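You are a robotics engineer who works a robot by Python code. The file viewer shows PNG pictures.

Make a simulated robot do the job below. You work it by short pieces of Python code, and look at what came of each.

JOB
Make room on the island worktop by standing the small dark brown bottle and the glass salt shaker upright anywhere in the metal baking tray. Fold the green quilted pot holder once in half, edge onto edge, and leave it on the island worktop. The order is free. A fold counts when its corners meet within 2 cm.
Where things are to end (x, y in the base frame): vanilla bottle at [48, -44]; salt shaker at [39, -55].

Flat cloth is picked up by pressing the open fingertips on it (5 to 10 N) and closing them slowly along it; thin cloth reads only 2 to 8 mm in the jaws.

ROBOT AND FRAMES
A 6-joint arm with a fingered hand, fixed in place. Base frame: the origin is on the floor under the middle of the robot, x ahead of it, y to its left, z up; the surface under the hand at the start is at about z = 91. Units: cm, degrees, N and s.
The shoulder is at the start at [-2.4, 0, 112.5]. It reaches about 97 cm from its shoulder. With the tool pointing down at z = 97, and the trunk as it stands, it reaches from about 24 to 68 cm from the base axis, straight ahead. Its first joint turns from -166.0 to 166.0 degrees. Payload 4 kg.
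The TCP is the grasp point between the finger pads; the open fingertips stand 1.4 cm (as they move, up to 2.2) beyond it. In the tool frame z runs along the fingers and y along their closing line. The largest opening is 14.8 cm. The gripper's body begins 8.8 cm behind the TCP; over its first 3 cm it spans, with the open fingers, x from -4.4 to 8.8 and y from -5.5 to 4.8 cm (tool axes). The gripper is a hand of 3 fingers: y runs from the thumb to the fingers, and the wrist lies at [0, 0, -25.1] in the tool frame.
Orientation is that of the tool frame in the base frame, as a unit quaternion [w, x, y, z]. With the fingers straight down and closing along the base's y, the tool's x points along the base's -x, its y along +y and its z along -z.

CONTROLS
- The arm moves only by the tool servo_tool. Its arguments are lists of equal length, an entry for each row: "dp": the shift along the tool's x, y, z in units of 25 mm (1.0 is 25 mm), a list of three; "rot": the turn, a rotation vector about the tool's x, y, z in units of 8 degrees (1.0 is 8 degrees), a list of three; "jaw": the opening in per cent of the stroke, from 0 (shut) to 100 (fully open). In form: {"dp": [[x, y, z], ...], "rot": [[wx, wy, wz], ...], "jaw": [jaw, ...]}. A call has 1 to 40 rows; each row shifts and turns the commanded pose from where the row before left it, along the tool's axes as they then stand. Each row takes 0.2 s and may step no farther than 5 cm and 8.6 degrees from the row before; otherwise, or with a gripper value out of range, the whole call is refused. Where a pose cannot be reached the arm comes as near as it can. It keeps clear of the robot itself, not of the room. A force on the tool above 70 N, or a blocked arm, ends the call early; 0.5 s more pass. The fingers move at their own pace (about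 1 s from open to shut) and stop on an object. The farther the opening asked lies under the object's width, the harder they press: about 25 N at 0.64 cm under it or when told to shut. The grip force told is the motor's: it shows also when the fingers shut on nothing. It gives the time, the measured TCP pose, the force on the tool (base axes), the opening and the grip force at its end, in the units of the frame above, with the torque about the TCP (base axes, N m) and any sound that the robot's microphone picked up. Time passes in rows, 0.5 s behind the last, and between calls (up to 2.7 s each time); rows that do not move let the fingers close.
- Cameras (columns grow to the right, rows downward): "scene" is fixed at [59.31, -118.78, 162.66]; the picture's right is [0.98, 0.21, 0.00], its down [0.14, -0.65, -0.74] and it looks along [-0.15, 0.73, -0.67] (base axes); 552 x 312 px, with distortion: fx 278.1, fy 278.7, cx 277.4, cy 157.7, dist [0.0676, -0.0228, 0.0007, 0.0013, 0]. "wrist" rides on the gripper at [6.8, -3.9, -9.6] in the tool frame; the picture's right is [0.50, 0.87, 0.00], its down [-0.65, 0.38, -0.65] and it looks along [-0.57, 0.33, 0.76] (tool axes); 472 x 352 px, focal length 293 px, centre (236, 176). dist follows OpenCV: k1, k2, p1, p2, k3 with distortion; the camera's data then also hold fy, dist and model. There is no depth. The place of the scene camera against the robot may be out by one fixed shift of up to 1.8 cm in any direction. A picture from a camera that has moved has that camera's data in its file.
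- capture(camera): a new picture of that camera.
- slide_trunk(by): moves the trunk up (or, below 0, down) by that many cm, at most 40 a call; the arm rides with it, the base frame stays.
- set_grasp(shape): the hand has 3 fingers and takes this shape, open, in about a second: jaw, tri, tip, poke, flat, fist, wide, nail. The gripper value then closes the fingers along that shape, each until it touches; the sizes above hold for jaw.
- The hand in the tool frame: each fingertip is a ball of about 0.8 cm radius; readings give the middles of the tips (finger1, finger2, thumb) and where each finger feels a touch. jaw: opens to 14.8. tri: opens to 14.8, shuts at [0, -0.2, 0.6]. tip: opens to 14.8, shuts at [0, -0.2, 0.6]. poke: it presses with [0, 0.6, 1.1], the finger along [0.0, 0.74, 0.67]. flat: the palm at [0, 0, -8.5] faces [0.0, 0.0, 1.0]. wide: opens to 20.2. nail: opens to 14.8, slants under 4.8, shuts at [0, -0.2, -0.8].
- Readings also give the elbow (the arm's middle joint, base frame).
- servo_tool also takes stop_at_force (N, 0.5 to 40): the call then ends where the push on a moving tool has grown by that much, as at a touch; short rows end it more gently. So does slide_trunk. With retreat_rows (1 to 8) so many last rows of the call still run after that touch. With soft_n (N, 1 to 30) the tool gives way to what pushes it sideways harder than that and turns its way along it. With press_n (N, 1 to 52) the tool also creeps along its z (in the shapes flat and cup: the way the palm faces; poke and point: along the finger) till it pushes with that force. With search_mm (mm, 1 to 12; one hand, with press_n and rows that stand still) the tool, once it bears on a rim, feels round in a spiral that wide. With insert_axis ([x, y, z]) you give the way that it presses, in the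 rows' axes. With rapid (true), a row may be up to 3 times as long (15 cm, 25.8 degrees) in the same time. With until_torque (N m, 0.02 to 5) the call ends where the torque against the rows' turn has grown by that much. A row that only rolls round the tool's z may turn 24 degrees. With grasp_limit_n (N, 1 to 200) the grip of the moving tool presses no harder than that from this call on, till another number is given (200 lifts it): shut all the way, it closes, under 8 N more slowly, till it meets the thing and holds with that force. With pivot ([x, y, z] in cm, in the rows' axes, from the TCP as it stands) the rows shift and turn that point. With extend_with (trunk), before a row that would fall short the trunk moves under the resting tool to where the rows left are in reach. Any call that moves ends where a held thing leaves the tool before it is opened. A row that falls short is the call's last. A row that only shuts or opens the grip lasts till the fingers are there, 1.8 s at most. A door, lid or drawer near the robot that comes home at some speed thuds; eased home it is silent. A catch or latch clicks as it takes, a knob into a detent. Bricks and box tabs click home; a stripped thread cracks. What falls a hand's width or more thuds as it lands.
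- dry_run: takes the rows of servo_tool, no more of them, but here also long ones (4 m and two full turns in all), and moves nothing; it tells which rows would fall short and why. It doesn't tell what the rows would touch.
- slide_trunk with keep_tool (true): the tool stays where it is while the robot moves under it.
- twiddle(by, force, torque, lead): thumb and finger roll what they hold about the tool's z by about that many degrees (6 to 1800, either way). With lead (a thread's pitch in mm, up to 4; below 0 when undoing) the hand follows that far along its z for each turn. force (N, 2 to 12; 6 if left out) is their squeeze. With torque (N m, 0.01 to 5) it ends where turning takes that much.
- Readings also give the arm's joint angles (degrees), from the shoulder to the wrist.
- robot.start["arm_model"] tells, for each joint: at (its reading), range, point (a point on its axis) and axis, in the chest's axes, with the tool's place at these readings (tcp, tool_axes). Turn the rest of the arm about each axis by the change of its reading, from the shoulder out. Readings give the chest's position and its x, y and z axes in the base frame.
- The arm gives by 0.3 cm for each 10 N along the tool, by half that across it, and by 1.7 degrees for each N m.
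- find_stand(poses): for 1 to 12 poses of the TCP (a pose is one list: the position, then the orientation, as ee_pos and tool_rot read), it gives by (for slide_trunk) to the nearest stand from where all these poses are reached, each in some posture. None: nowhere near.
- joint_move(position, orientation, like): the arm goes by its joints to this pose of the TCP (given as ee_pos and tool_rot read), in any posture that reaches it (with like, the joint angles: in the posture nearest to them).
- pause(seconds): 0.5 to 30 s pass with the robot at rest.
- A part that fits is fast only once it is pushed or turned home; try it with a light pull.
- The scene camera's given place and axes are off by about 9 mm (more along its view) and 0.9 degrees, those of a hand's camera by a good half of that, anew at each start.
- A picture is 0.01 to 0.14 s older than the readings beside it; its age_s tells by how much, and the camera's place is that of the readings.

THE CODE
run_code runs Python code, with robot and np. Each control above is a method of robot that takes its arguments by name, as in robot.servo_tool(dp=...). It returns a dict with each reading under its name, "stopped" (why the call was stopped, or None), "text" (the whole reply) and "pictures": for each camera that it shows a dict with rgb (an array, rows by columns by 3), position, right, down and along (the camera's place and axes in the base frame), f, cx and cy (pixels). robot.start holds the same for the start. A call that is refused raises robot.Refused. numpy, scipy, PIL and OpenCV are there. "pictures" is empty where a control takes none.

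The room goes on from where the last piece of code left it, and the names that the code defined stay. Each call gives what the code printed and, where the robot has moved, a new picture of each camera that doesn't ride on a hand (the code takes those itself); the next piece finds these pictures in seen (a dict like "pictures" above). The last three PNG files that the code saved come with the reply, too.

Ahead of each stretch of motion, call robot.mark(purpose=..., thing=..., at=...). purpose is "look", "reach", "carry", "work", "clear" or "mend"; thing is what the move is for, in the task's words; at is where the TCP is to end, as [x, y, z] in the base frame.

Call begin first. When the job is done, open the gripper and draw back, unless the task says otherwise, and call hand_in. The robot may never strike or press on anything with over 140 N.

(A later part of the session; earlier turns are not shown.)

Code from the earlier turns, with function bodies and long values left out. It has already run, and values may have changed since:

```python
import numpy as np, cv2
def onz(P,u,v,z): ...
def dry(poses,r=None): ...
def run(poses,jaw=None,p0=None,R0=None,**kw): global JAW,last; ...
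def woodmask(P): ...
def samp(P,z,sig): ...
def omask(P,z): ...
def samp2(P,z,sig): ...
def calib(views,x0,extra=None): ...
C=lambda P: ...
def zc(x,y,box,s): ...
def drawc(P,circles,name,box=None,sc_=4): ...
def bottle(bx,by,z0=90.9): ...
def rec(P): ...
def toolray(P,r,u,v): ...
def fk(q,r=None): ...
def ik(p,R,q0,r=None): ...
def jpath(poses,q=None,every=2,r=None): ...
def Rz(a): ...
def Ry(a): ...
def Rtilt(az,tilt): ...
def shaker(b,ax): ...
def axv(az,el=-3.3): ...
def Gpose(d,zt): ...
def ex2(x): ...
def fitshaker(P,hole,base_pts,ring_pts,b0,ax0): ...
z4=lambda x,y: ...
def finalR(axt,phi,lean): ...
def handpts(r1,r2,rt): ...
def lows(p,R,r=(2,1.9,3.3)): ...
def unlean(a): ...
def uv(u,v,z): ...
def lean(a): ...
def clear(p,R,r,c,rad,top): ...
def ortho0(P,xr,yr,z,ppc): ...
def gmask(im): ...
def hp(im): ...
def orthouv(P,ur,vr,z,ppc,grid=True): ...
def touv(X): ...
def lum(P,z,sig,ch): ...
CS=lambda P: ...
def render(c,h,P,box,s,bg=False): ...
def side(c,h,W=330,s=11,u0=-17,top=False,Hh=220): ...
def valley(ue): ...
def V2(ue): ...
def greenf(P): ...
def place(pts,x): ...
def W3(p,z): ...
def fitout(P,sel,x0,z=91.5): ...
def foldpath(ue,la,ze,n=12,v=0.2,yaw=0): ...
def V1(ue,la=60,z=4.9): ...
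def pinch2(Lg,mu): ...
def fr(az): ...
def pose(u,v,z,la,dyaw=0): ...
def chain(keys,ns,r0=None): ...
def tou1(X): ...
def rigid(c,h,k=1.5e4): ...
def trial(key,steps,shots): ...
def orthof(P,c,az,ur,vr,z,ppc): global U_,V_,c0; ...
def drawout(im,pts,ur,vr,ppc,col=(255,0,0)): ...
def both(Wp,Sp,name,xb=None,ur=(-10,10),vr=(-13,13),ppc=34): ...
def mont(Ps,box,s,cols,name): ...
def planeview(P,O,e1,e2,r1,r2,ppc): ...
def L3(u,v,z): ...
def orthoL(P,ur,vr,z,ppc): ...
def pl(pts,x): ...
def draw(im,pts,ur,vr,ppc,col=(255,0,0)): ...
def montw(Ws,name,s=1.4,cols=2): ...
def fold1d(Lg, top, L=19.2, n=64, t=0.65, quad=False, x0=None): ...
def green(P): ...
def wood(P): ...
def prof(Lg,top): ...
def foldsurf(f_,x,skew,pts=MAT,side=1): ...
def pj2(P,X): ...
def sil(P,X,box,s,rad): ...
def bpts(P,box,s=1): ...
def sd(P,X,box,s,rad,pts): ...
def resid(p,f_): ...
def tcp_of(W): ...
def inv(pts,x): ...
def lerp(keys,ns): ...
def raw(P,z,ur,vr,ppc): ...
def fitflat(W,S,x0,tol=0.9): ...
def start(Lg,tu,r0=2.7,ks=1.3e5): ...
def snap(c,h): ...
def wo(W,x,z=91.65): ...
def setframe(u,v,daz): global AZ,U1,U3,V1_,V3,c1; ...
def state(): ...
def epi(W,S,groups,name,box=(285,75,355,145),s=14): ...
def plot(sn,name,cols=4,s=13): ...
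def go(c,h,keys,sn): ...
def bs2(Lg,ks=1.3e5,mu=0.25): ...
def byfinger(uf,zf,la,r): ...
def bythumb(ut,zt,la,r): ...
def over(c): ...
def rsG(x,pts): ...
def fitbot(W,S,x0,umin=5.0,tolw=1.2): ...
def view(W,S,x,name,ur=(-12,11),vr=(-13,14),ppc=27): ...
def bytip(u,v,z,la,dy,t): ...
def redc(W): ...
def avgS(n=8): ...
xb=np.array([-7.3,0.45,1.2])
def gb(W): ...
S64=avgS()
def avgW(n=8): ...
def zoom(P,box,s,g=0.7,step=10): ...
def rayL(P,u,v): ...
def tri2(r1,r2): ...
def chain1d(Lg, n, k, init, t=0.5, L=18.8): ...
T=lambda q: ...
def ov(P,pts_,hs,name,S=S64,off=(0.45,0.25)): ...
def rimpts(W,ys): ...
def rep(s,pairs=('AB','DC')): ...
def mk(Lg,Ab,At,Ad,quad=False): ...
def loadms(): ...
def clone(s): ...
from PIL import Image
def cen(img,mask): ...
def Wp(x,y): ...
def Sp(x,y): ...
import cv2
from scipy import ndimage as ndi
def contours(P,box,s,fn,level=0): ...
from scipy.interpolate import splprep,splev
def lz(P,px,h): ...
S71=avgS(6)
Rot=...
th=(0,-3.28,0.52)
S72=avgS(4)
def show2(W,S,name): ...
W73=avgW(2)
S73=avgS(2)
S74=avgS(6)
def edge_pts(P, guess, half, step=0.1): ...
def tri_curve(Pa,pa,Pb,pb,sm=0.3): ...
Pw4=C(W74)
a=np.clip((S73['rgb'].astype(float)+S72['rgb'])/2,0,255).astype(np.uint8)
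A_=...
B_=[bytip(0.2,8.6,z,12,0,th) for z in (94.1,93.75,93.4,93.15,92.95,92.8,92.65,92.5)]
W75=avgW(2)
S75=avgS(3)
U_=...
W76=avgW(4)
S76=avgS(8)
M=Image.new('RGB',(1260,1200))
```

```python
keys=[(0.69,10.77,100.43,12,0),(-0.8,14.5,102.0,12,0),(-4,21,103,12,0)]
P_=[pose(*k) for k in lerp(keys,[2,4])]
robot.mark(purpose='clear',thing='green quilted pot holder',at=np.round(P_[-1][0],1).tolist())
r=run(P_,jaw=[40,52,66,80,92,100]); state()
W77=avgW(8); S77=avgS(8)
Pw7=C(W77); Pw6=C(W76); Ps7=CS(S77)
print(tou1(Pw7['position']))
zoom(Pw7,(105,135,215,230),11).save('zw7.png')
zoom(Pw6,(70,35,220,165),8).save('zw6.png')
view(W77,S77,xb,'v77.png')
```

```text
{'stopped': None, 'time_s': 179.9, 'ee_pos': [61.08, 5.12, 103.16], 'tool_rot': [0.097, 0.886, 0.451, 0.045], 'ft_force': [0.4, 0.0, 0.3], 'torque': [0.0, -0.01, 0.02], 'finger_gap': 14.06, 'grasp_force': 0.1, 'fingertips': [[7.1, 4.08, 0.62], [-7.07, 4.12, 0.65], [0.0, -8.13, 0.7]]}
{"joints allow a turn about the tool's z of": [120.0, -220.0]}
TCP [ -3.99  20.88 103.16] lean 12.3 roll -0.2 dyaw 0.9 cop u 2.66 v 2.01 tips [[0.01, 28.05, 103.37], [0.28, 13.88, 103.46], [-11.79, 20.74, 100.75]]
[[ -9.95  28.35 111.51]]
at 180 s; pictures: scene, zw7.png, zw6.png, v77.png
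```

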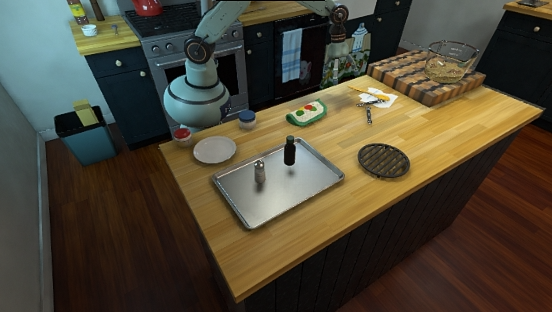

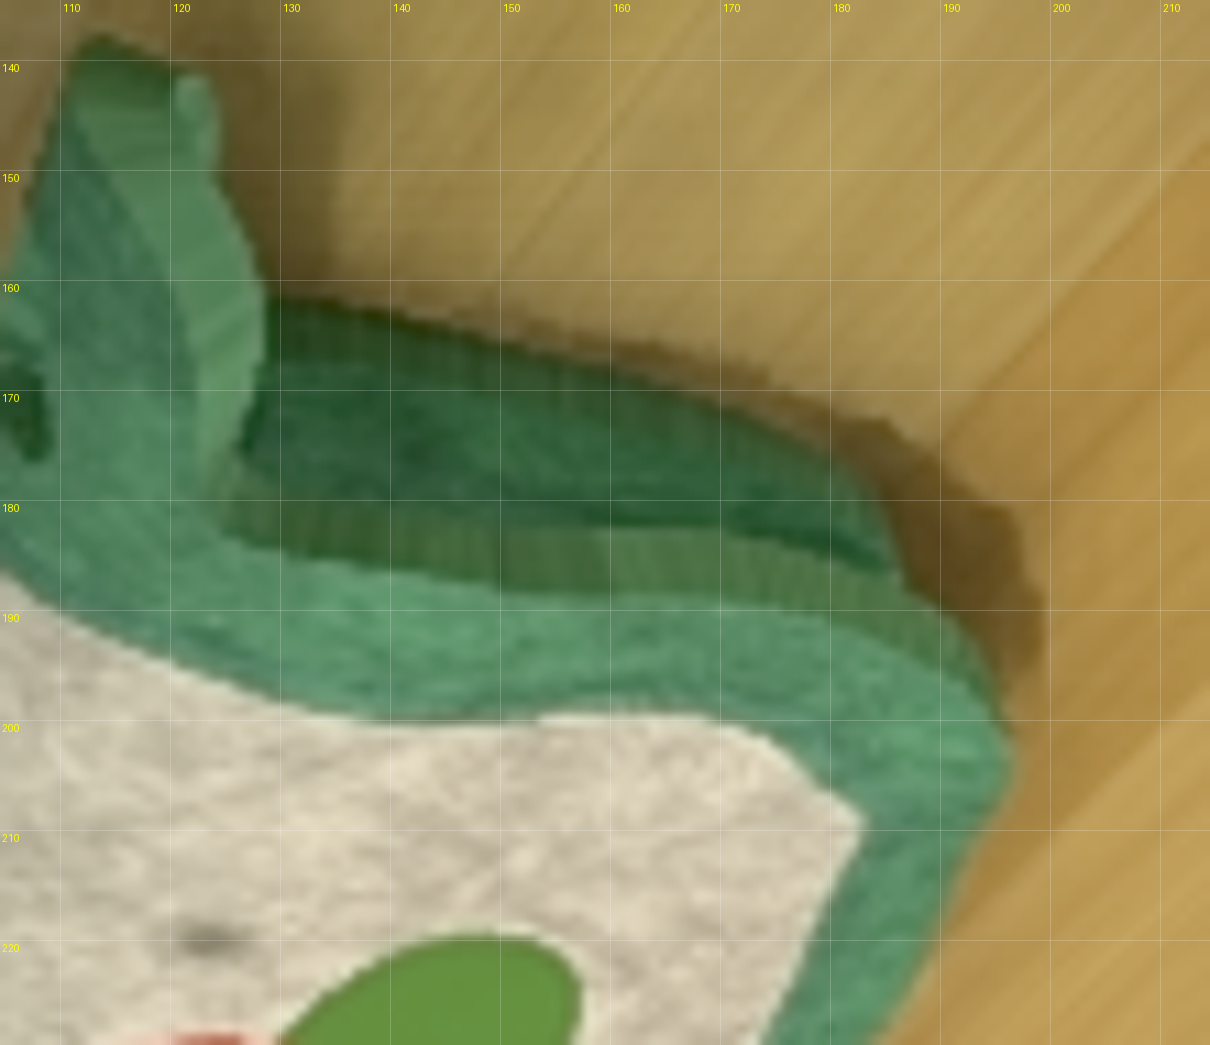

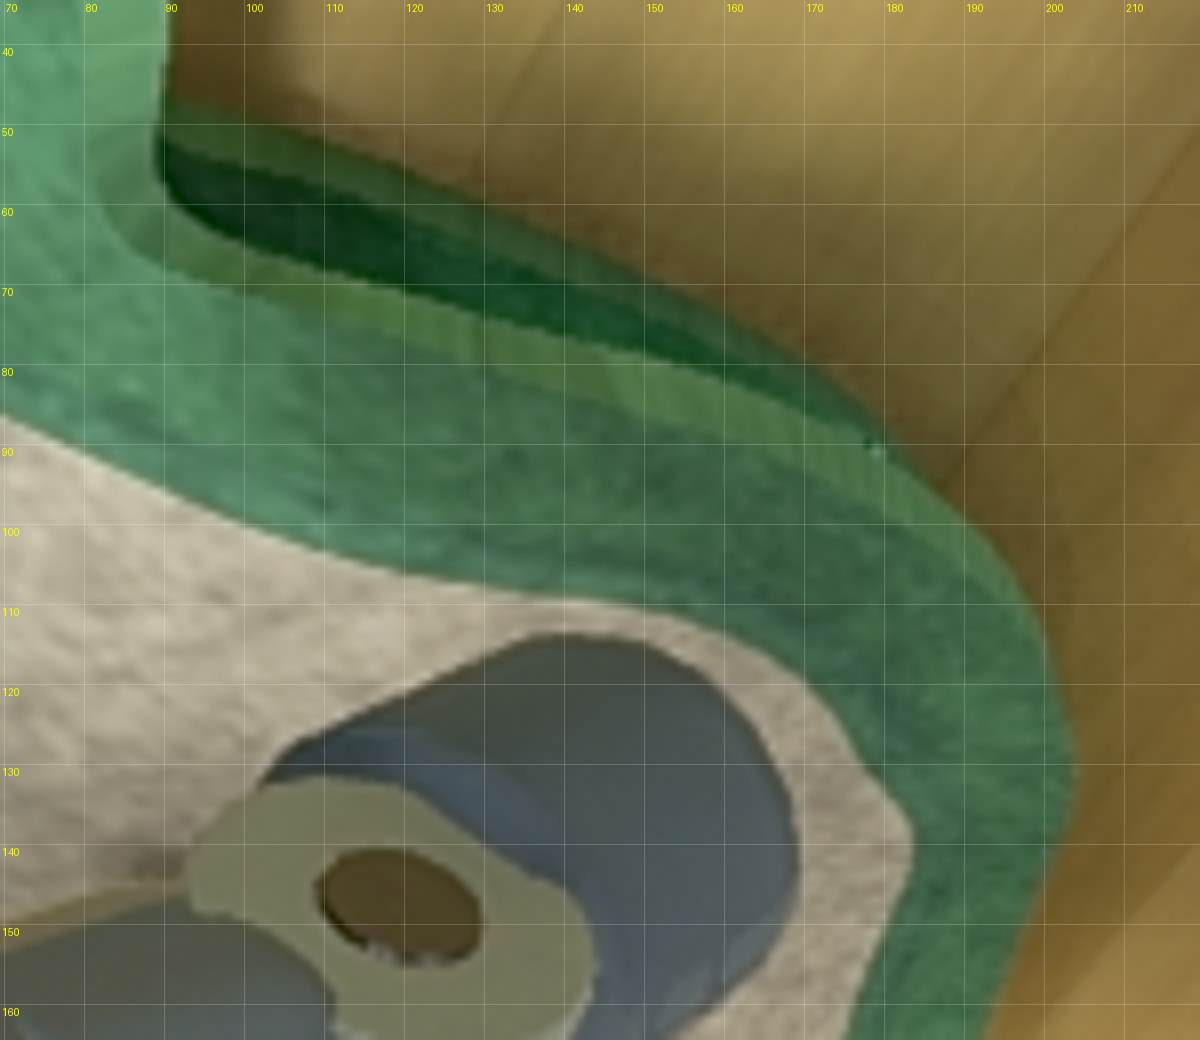

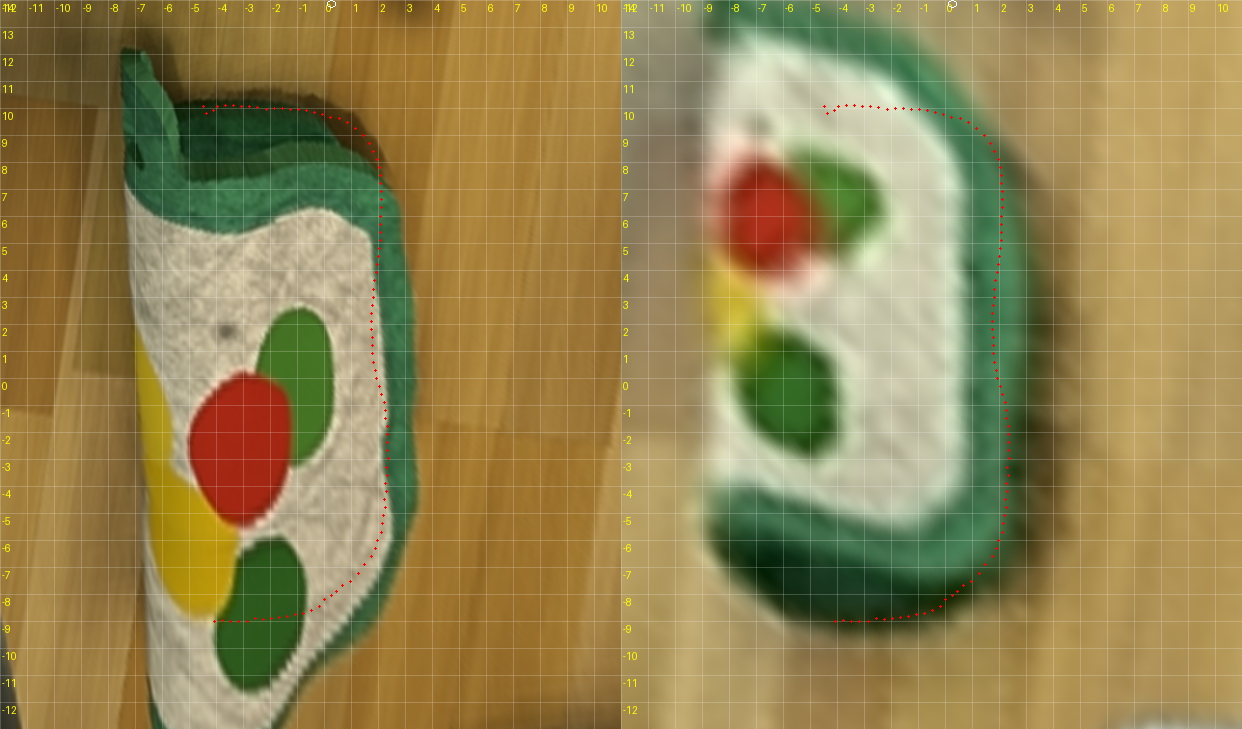

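```python
def tc(pa,pb,Pa=Pw6,Pb=Pw7,lo=-0.6,hi=4.2):
    pb=np.array(pb,float)
    tck,_=splprep(pb.T,s=0.3); cb=np.array(splev(np.linspace(0,1,300),tck)).T
    rs=[rayL(Pb,*p) for p in cb]
    for w in pa:
        r=rayL(Pa,*w); res=[tri2(r,q) for q in rs]; d=np.array([x[1] for x in res])
        idx=[i for i in range(1,len(d)-1) if d[i]<=d[i-1] and d[i]<=d[i+1] and d[i]<0.15]
        print('  ',w,[(np.round(res[i][0],2).tolist()) for i in idx if lo<res[i][0][2]<hi])
print('bottom foot'); tc([(100,49),(112,53),(125,58.3),(140,64.8),(152,70.5),(163,76),(172,81.5),(178,87)],[(129,161.3),(138,162.5),(150,165.5),(160,168.3),(168,171),(175,174),(180,177),(183,180)])
print('bottom rim'); tc([(100,55.3),(112,59),(125,64),(140,69.5),(152,74.5),(163,80),(172,85)],[(129,167.3),(138,168),(150,170.7),(160,173.3),(168,176),(175,178.5),(180,181),(184,184)])
print('top lower'); tc([(100,65),(112,68.7),(125,72),(140,76.3),(152,79.5),(163,83),(172,87),(180,91.5),(188,98),(194,104)],[(127,178),(138,180),(150,182),(160,182.5),(168,182.6),(175,183.7),(181,185.7),(186,188),(191,191),(194,195)])
print('top upper'); tc([(100,70.8),(112,74.5),(125,78.3),(140,82.7),(152,86.3),(163,90),(172,94),(180,98.5),(188,103.5),(195,109.5),(200,116),(203,125),(204,132),(201,142),(197,152)],[(127,184),(138,186.3),(150,188.2),(160,188.5),(168,188.8),(175,189.8),(181,191.7),(186,194),(191,196.8),(195,200),(196.5,203.5),(195,208),(191.5,215),(188,223),(184,229)])
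print('kink',tri2(rayL(Pw6,183.5,138.5),rayL(Pw7,183.2,209.2)))
print('bottom silhouette',[lz(Pw7,p,0.65).tolist() for p in [(160,173.3),(168,176),(175,178.5),(180,181),(184.5,183),(186,186),(186.5,188)]])
print('bottom foot',[lz(Pw7,p,0.0).tolist() for p in [(150,165.5),(160,168.3),(168,171),(175,174),(180,177),(183,180)]])
```

```text
bottom foot
   (100, 49) [[-5.27, 10.01, 0.27]]
   (112, 53) [[-4.63, 10.07, 0.28]]
   (125, 58.3) [[-3.91, 10.04, 0.2]]
   (140, 64.8) [[-3.02, 10.03, 0.18]]
   (152, 70.5) [[-2.28, 10.01, 0.23]]
   (163, 76) [[-1.59, 10.03, 0.38]]
   (172, 81.5) [[-1.01, 10.01, 0.57]]
   (178, 87) [[-0.54, 9.85, 0.64]]
bottom rim
   (100, 55.3) [[-5.18, 9.99, 0.98]]
   (112, 59) [[-4.56, 10.05, 0.95]]
   (125, 64) [[-3.86, 10.02, 0.85]]
   (140, 69.5) [[-3.02, 10.11, 0.95]]
   (152, 74.5) [[-2.33, 10.16, 1.05]]
   (163, 80) [[-1.65, 10.15, 1.15]]
   (172, 85) [[-1.09, 10.15, 1.31]]
top lower
   (100, 65) [[-5.05, 10.34, 2.71]]
   (112, 68.7) [[-4.49, 10.41, 2.72]]
   (125, 72) [[-3.87, 10.5, 2.72]]
   (140, 76.3) [[-3.1, 10.53, 2.6]]
   (152, 79.5) [[-2.46, 10.55, 2.44]]
   (163, 83) [[-1.82, 10.54, 2.31]]
   (172, 87) [[-1.26, 10.48, 2.23]]
   (180, 91.5) [[-0.74, 10.41, 2.23]]
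   (188, 98) [[-0.14, 10.2, 2.22]]
   (194, 104) [[0.32, 10.03, 2.33]]
top upper
   (100, 70.8) [[-4.99, 10.45, 3.48]]
   (112, 74.5) [[-4.44, 10.55, 3.56]]
   (125, 78.3) [[-3.84, 10.61, 3.55]]
   (140, 82.7) [[-3.08, 10.57, 3.33]]
   (152, 86.3) [[-2.44, 10.51, 3.11]]
   (163, 90) [[-1.81, 10.48, 2.98]]
   (172, 94) [[-1.27, 10.42, 2.92]]
   (180, 98.5) [[-0.77, 10.36, 2.96]]
   (188, 103.5) [[-0.26, 10.31, 3.07]]
   (195, 109.5) [[0.28, 10.1, 3.06]]
   (200, 116) [[0.67, 9.93, 3.26]]
   (203, 125) [[1.22, 9.16, 2.87]]
   (204, 132) []
   (201, 142) [[3.13, 5.79, -0.23]]
   (197, 152) [[3.19, 4.95, 0.05]]
kink (array([0.81, 7.2 , 2.11]), np.float64(0.15245915329464493))
bottom silhouette [[-2.64, 9.81], [-1.82, 9.72], [-1.08, 9.62], [-0.5, 9.46], [0.03, 9.34], [0.35, 8.99], [0.52, 8.73]]
bottom foot [[-3.61, 9.86], [-2.64, 9.83], [-1.81, 9.75], [-1.03, 9.6], [-0.42, 9.37], [0.04, 9.07]]
at 180 s; pictures: none, as the robot has not moved
```

```python
from scipy.optimize import least_squares
def adj(P,x):
    Q=dict(P); R=Rot.from_rotvec(np.radians(x[:3]))
    for k in ('right','down','along'): Q[k]=R.apply(np.array(P[k],float))
    Q['position']=np.array(P['position'],float)+x[3:6]; return Q
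ppc=12
uu,vv=np.meshgrid(np.arange(-12,22,1/ppc),np.arange(-14,18,1/ppc))
o_=np.array(L3(0,0,91)); eu=np.array(L3(1,0,91))-o_; ev=np.array(L3(0,1,91))-o_
G=o_+uu[...,None]*eu+vv[...,None]*ev
print(pj2(Pw7,G[100,100]), pj2(Pw7,G.reshape(-1,3)[:3]))
def proj(P,X):
    return np.array(pj2(P,X.reshape(-1,3))).reshape(X.shape[:-1]+(2,))
def woodmask(P):
    a=np.clip(P['rgb'],1,255).astype(np.float32); r,g,b=a[...,0],a[...,1],a[...,2]
    m=(r>g*1.1)&(g>b*1.45)&(r<g*1.6)&(b>20)&(r>70)
    m=ndi.binary_opening(m,iterations=2)
    lab,n=ndi.label(m); sz=ndi.sum(m,lab,range(1,n+1)); m=np.isin(lab,1+np.nonzero(sz>2500)[0])
    m=ndi.binary_erosion(m,iterations=7,border_value=0); return m
def orth(P,M):
    q=proj(P,G).astype(np.float32)
    l=np.log(np.clip(P['rgb'],1,255).astype(np.float32)).mean(2)
    return cv2.remap(l,q[...,0],q[...,1],cv2.INTER_CUBIC), cv2.remap(M.astype(np.float32),q[...,0],q[...,1],cv2.INTER_LINEAR)>0.99
def hp(a,m):
    m=m.astype(np.float32)
    f=lambda s: cv2.GaussianBlur(a*m,(0,0),s)/np.maximum(cv2.GaussianBlur(m,(0,0),s),1e-3)
    return (f(1.3)-f(4.0))*m
M7=woodmask(Pw7); M6=woodmask(Pw6)
a7,m7=orth(Pw7,M7); a6,m6=orth(Pw6,M6)
h7=hp(a7,m7); h6=hp(a6,m6)
im=np.dstack([h7,h6,h6]); Image.fromarray(np.clip(128+im[::-1]*4000,0,255).astype(np.uint8)).resize((im.shape[1]*3,im.shape[0]*3),Image.BICUBIC).save('al0.png')
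```

```text
[105.64 251.6 ] [[ 17.04 278.81]
 [ 17.85 278.85]
 [ 18.65 278.9 ]]
at 180 s; pictures: al0.png
```

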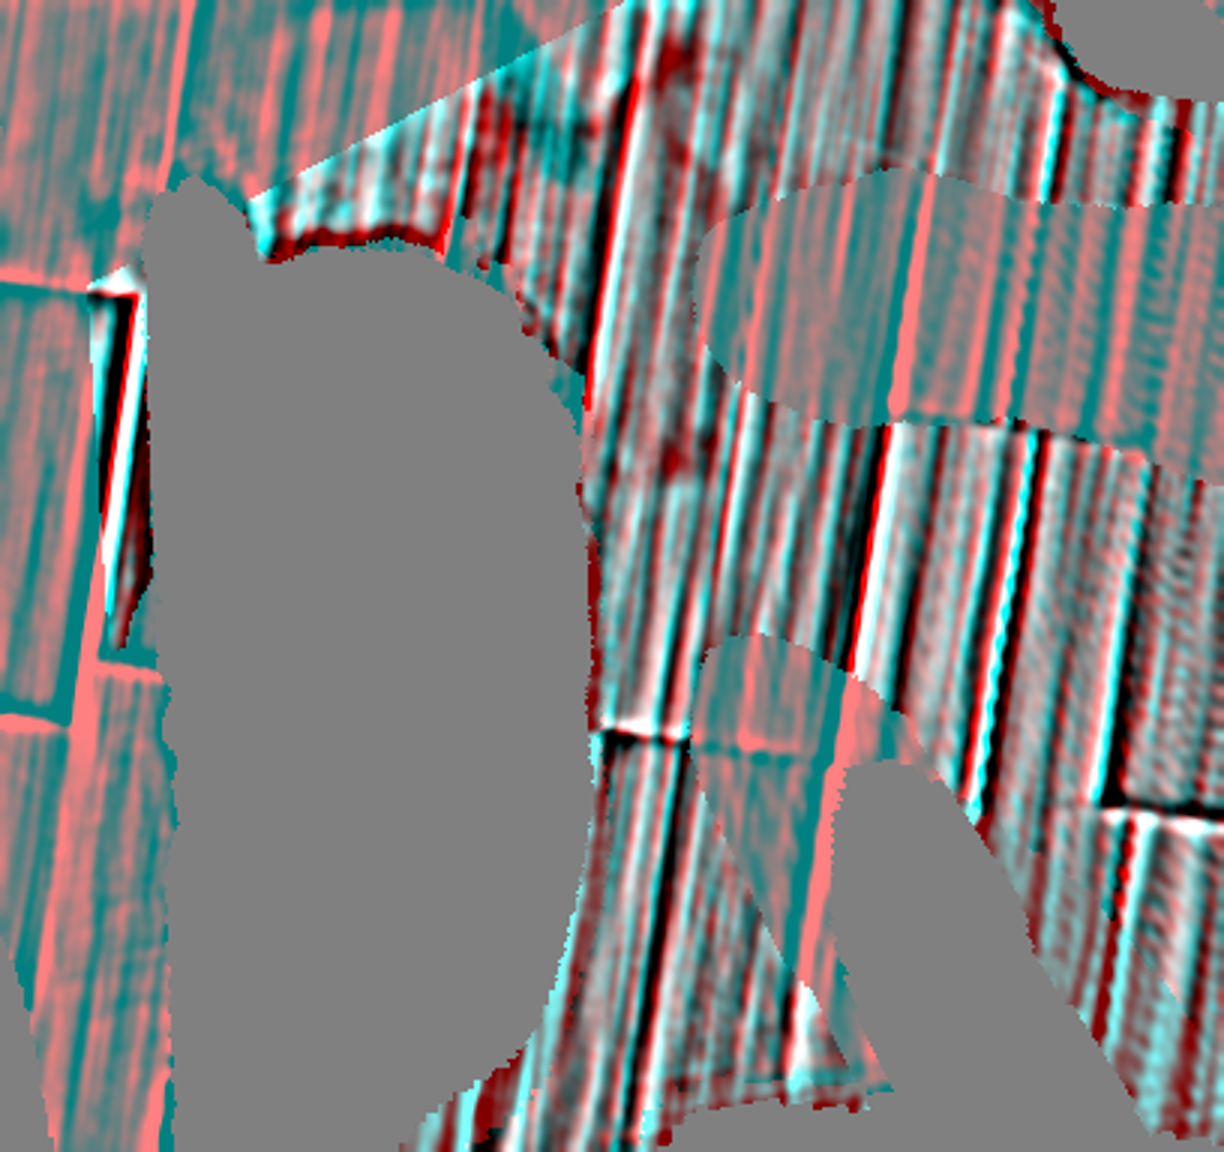

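```python
def align(Pa,Pref,href,mref):
    Ma=woodmask(Pa); a,m=orth(Pa,Ma)
    mm=ndi.binary_erosion(m&mref,iterations=4)&(vv>-10)
    def res(x):
        a,m=orth(adj(Pa,x),Ma); h=hp(a,m)
        d=(h-href)[mm][::2]/0.01
        d=d/np.sqrt(1+(d/1.5)**2)
        return np.r_[d,x[:3]/0.3*4,x[3:]/0.12*4]
    x=np.zeros(6)
    for it in range(8):
        r0=res(x); J=np.array([(res(x+e*0.02)-res(x-e*0.02))/0.04 for e in np.eye(6)]).T
        x=x-np.linalg.lstsq(J,r0,rcond=None)[0]
    print(np.round(x,3),(res(np.zeros(6))**2).mean(),(res(x)**2).mean())
    return adj(Pa,x)
Pw6a=align(Pw6,Pw7,h7,m7); Pw4a=align(Pw4,Pw7,h7,m7)
a6,m6=orth(Pw6a,M6); h6=hp(a6,m6)
im=np.dstack([h7,h6,h6]); Image.fromarray(np.clip(128+im[::-1]*4000,0,255).astype(np.uint8)).resize((im.shape[1]*3,im.shape[0]*3),Image.BICUBIC).save('al0.png')
print('bottom foot'); tc([(100,49),(112,53),(125,58.3),(140,64.8),(152,70.5),(163,76),(172,81.5),(178,87)],[(129,161.3),(138,162.5),(150,165.5),(160,168.3),(168,171),(175,174),(180,177),(183,180)],Pw6a)
print('bottom rim'); tc([(100,55.3),(112,59),(125,64),(140,69.5),(152,74.5),(163,80),(172,85)],[(129,167.3),(138,168),(150,170.7),(160,173.3),(168,176),(175,178.5),(180,181),(184,184)],Pw6a)
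print('top lower'); tc([(100,65),(112,68.7),(125,72),(140,76.3),(152,79.5),(163,83),(172,87),(180,91.5),(188,98),(194,104)],[(127,178),(138,180),(150,182),(160,182.5),(168,182.6),(175,183.7),(181,185.7),(186,188),(191,191),(194,195)],Pw6a)
print('top upper'); tc([(100,70.8),(112,74.5),(125,78.3),(140,82.7),(152,86.3),(163,90),(172,94),(180,98.5),(188,103.5),(195,109.5),(200,116),(203,125),(204,132),(201,142),(197,152)],[(127,184),(138,186.3),(150,188.2),(160,188.5),(168,188.8),(175,189.8),(181,191.7),(186,194),(191,196.8),(195,200),(196.5,203.5),(195,208),(191.5,215),(188,223),(184,229)],Pw6a)
print('kink',tri2(rayL(Pw6a,183.5,138.5),rayL(Pw7,183.2,209.2)),tri2(rayL(Pw4a,241.5,155),rayL(Pw7,183.2,209.2)))
```

```text
[ 0.06  0.02  0.13 -0.18  0.01 -0.01] 0.847178070305928 0.3503851736580251
[-0.19 -0.1   0.05 -0.22  0.12 -0.2 ] 1.0899559232304834 0.3607035509242023
bottom foot
   (100, 49) [[-5.41, 9.86, 0.14]]
   (112, 53) [[-4.78, 9.93, 0.14]]
   (125, 58.3) [[-4.05, 9.89, 0.04]]
   (140, 64.8) [[-3.15, 9.86, -0.01]]
   (152, 70.5) [[-2.4, 9.83, 0.0]]
   (163, 76) [[-1.69, 9.83, 0.12]]
   (172, 81.5) [[-1.08, 9.79, 0.25]]
   (178, 87) [[-0.59, 9.58, 0.23]]
bottom rim
   (100, 55.3) [[-5.33, 9.86, 0.88]]
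   (112, 59) [[-4.71, 9.91, 0.82]]
   (125, 64) [[-4.0, 9.88, 0.72]]
   (140, 69.5) [[-3.15, 9.95, 0.76]]
   (152, 74.5) [[-2.45, 9.98, 0.84]]
   (163, 80) [[-1.76, 9.97, 0.93]]
   (172, 85) [[-1.18, 9.94, 1.03]]
top lower
   (100, 65) [[-5.2, 10.18, 2.56]]
   (112, 68.7) [[-4.64, 10.25, 2.59]]
   (125, 72) [[-4.01, 10.38, 2.63]]
   (140, 76.3) [[-3.25, 10.42, 2.52]]
   (152, 79.5) [[-2.6, 10.45, 2.39]]
   (163, 83) [[-1.96, 10.42, 2.21]]
   (172, 87) [[-1.38, 10.33, 2.07]]
   (180, 91.5) [[-0.83, 10.22, 1.99]]
   (188, 98) [[-0.19, 9.97, 1.89]]
   (194, 104) [[0.32, 9.73, 1.88]]
top upper
   (100, 70.8) [[-5.14, 10.28, 3.32]]
   (112, 74.5) [[-4.59, 10.38, 3.42]]
   (125, 78.3) [[-3.99, 10.47, 3.45]]
   (140, 82.7) [[-3.24, 10.45, 3.27]]
   (152, 86.3) [[-2.58, 10.4, 3.05]]
   (163, 90) [[-1.95, 10.35, 2.87]]
   (172, 94) [[-1.39, 10.26, 2.76]]
   (180, 98.5) [[-0.86, 10.17, 2.73]]
   (188, 103.5) [[-0.34, 10.12, 2.84]]
   (195, 109.5) [[0.24, 9.86, 2.73]]
   (200, 116) [[0.77, 9.49, 2.6]]
   (203, 125) [[1.34, 8.82, 2.37], [0.88, 9.48, 3.46]]
   (204, 132) [[1.83, 8.03, 1.87]]
   (201, 142) [[2.35, 6.75, 1.24]]
   (197, 152) [[2.47, 5.81, 1.29]]
kink (array([0.73, 7.17, 2.11]), np.float64(0.011429827774313072)) (array([0.69, 7.19, 2.09]), np.float64(0.10541165750144114))
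at 180 s; pictures: al0.png
```

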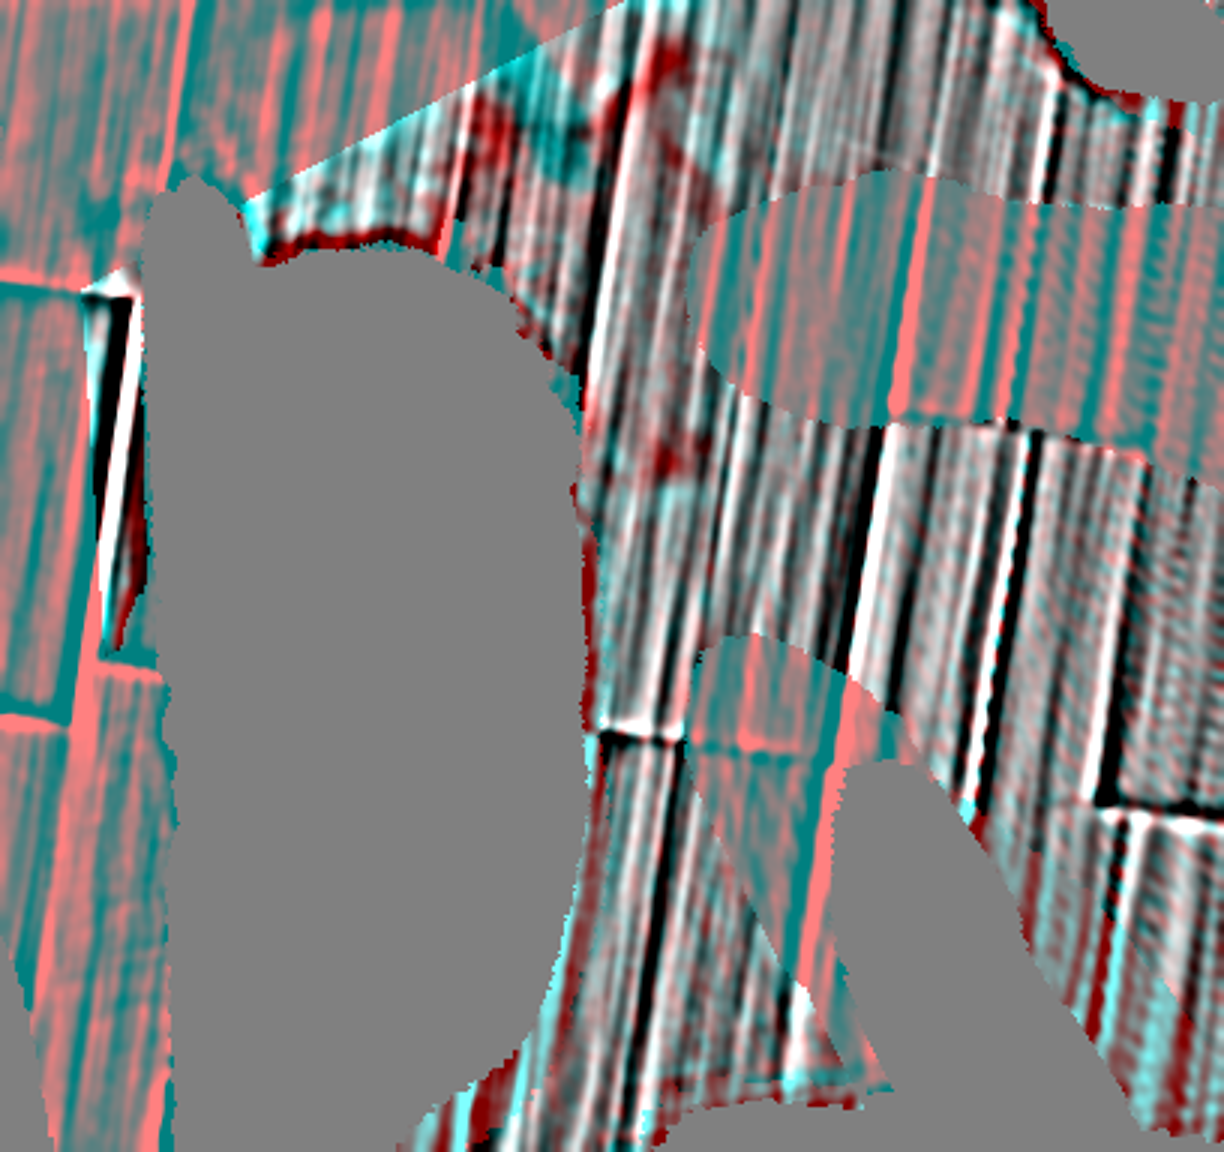

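```python
S78=avgS(6)
S0=robot.start['pictures']['scene']
a0=np.clip(S0['rgb'],0,255).astype(np.uint8); a1=np.clip(S78['rgb'],0,255).astype(np.uint8)
M=Image.new('RGB',(1200,1260))
M.paste(Image.fromarray(a0[30:240,150:550]).resize((1200,630),Image.BICUBIC),(0,0))
M.paste(Image.fromarray(a1[30:240,150:550]).resize((1200,630),Image.BICUBIC),(0,630))
M.save('final.png')
Pf=CS(S78)
print('bottle foot',np.round(onz(Pf,289-0.45,161.2-0.25,91.2),1),'shaker foot',np.round(onz(Pf,259.6-0.45,178.6-0.25,91.2),1))
M=Image.new('RGB',(1260,450))
for i,S_ in enumerate((S74,S78)): M.paste(zoom(S_,(282,92,334,129),12),(i*630,0))
M.save('fold_final.png')
```

```text
bottle foot [ 47.6 -43.5  91.2] shaker foot [ 39.1 -54.3  91.2]
at 180 s; pictures: final.png, fold_final.png
```

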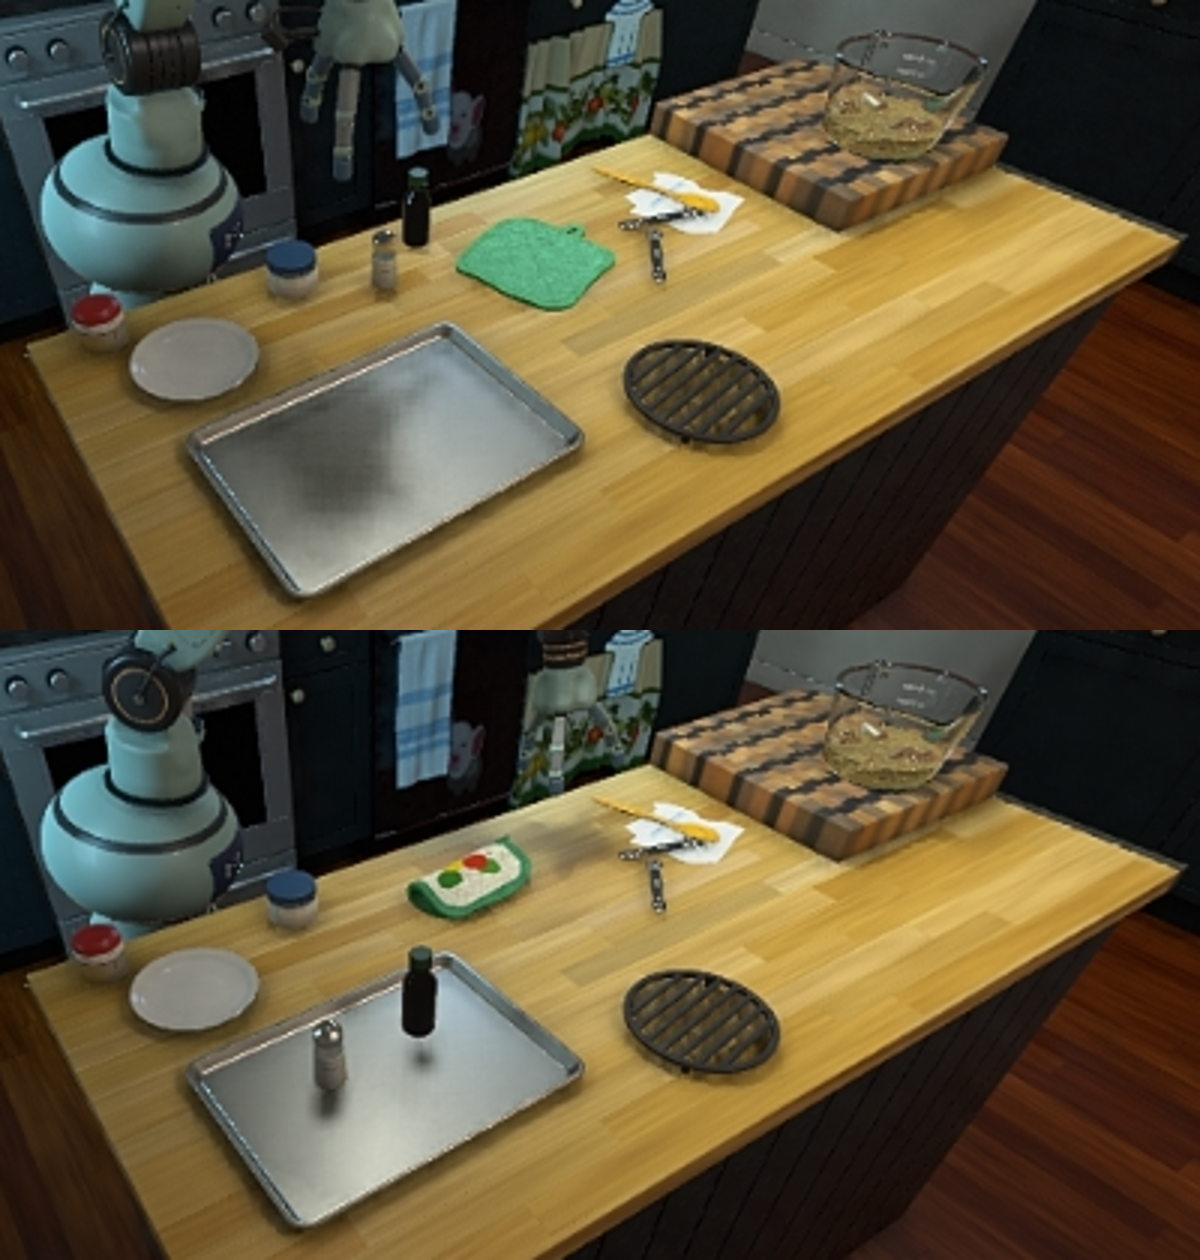

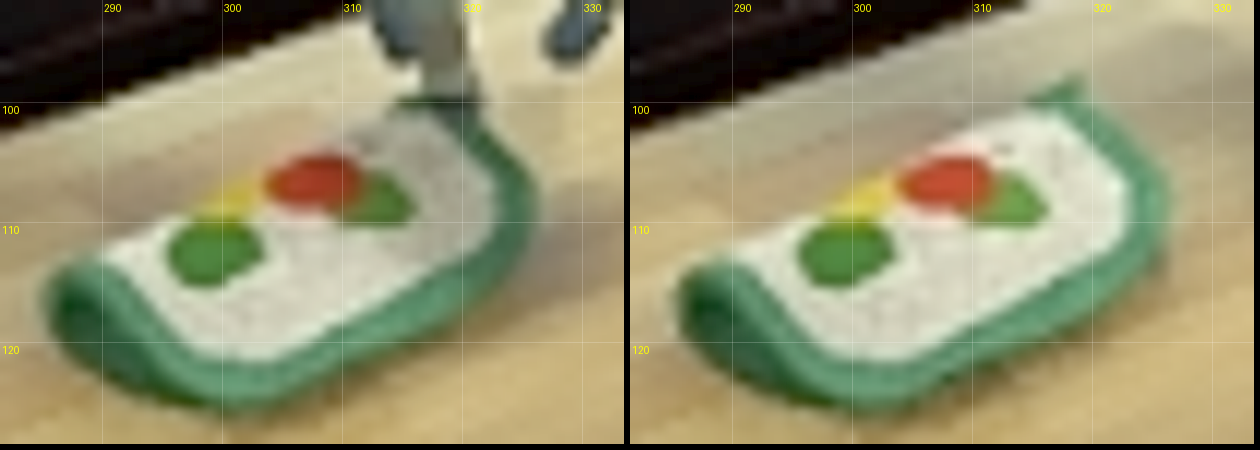

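Request:
hand_in()

```text
Handed in.
```

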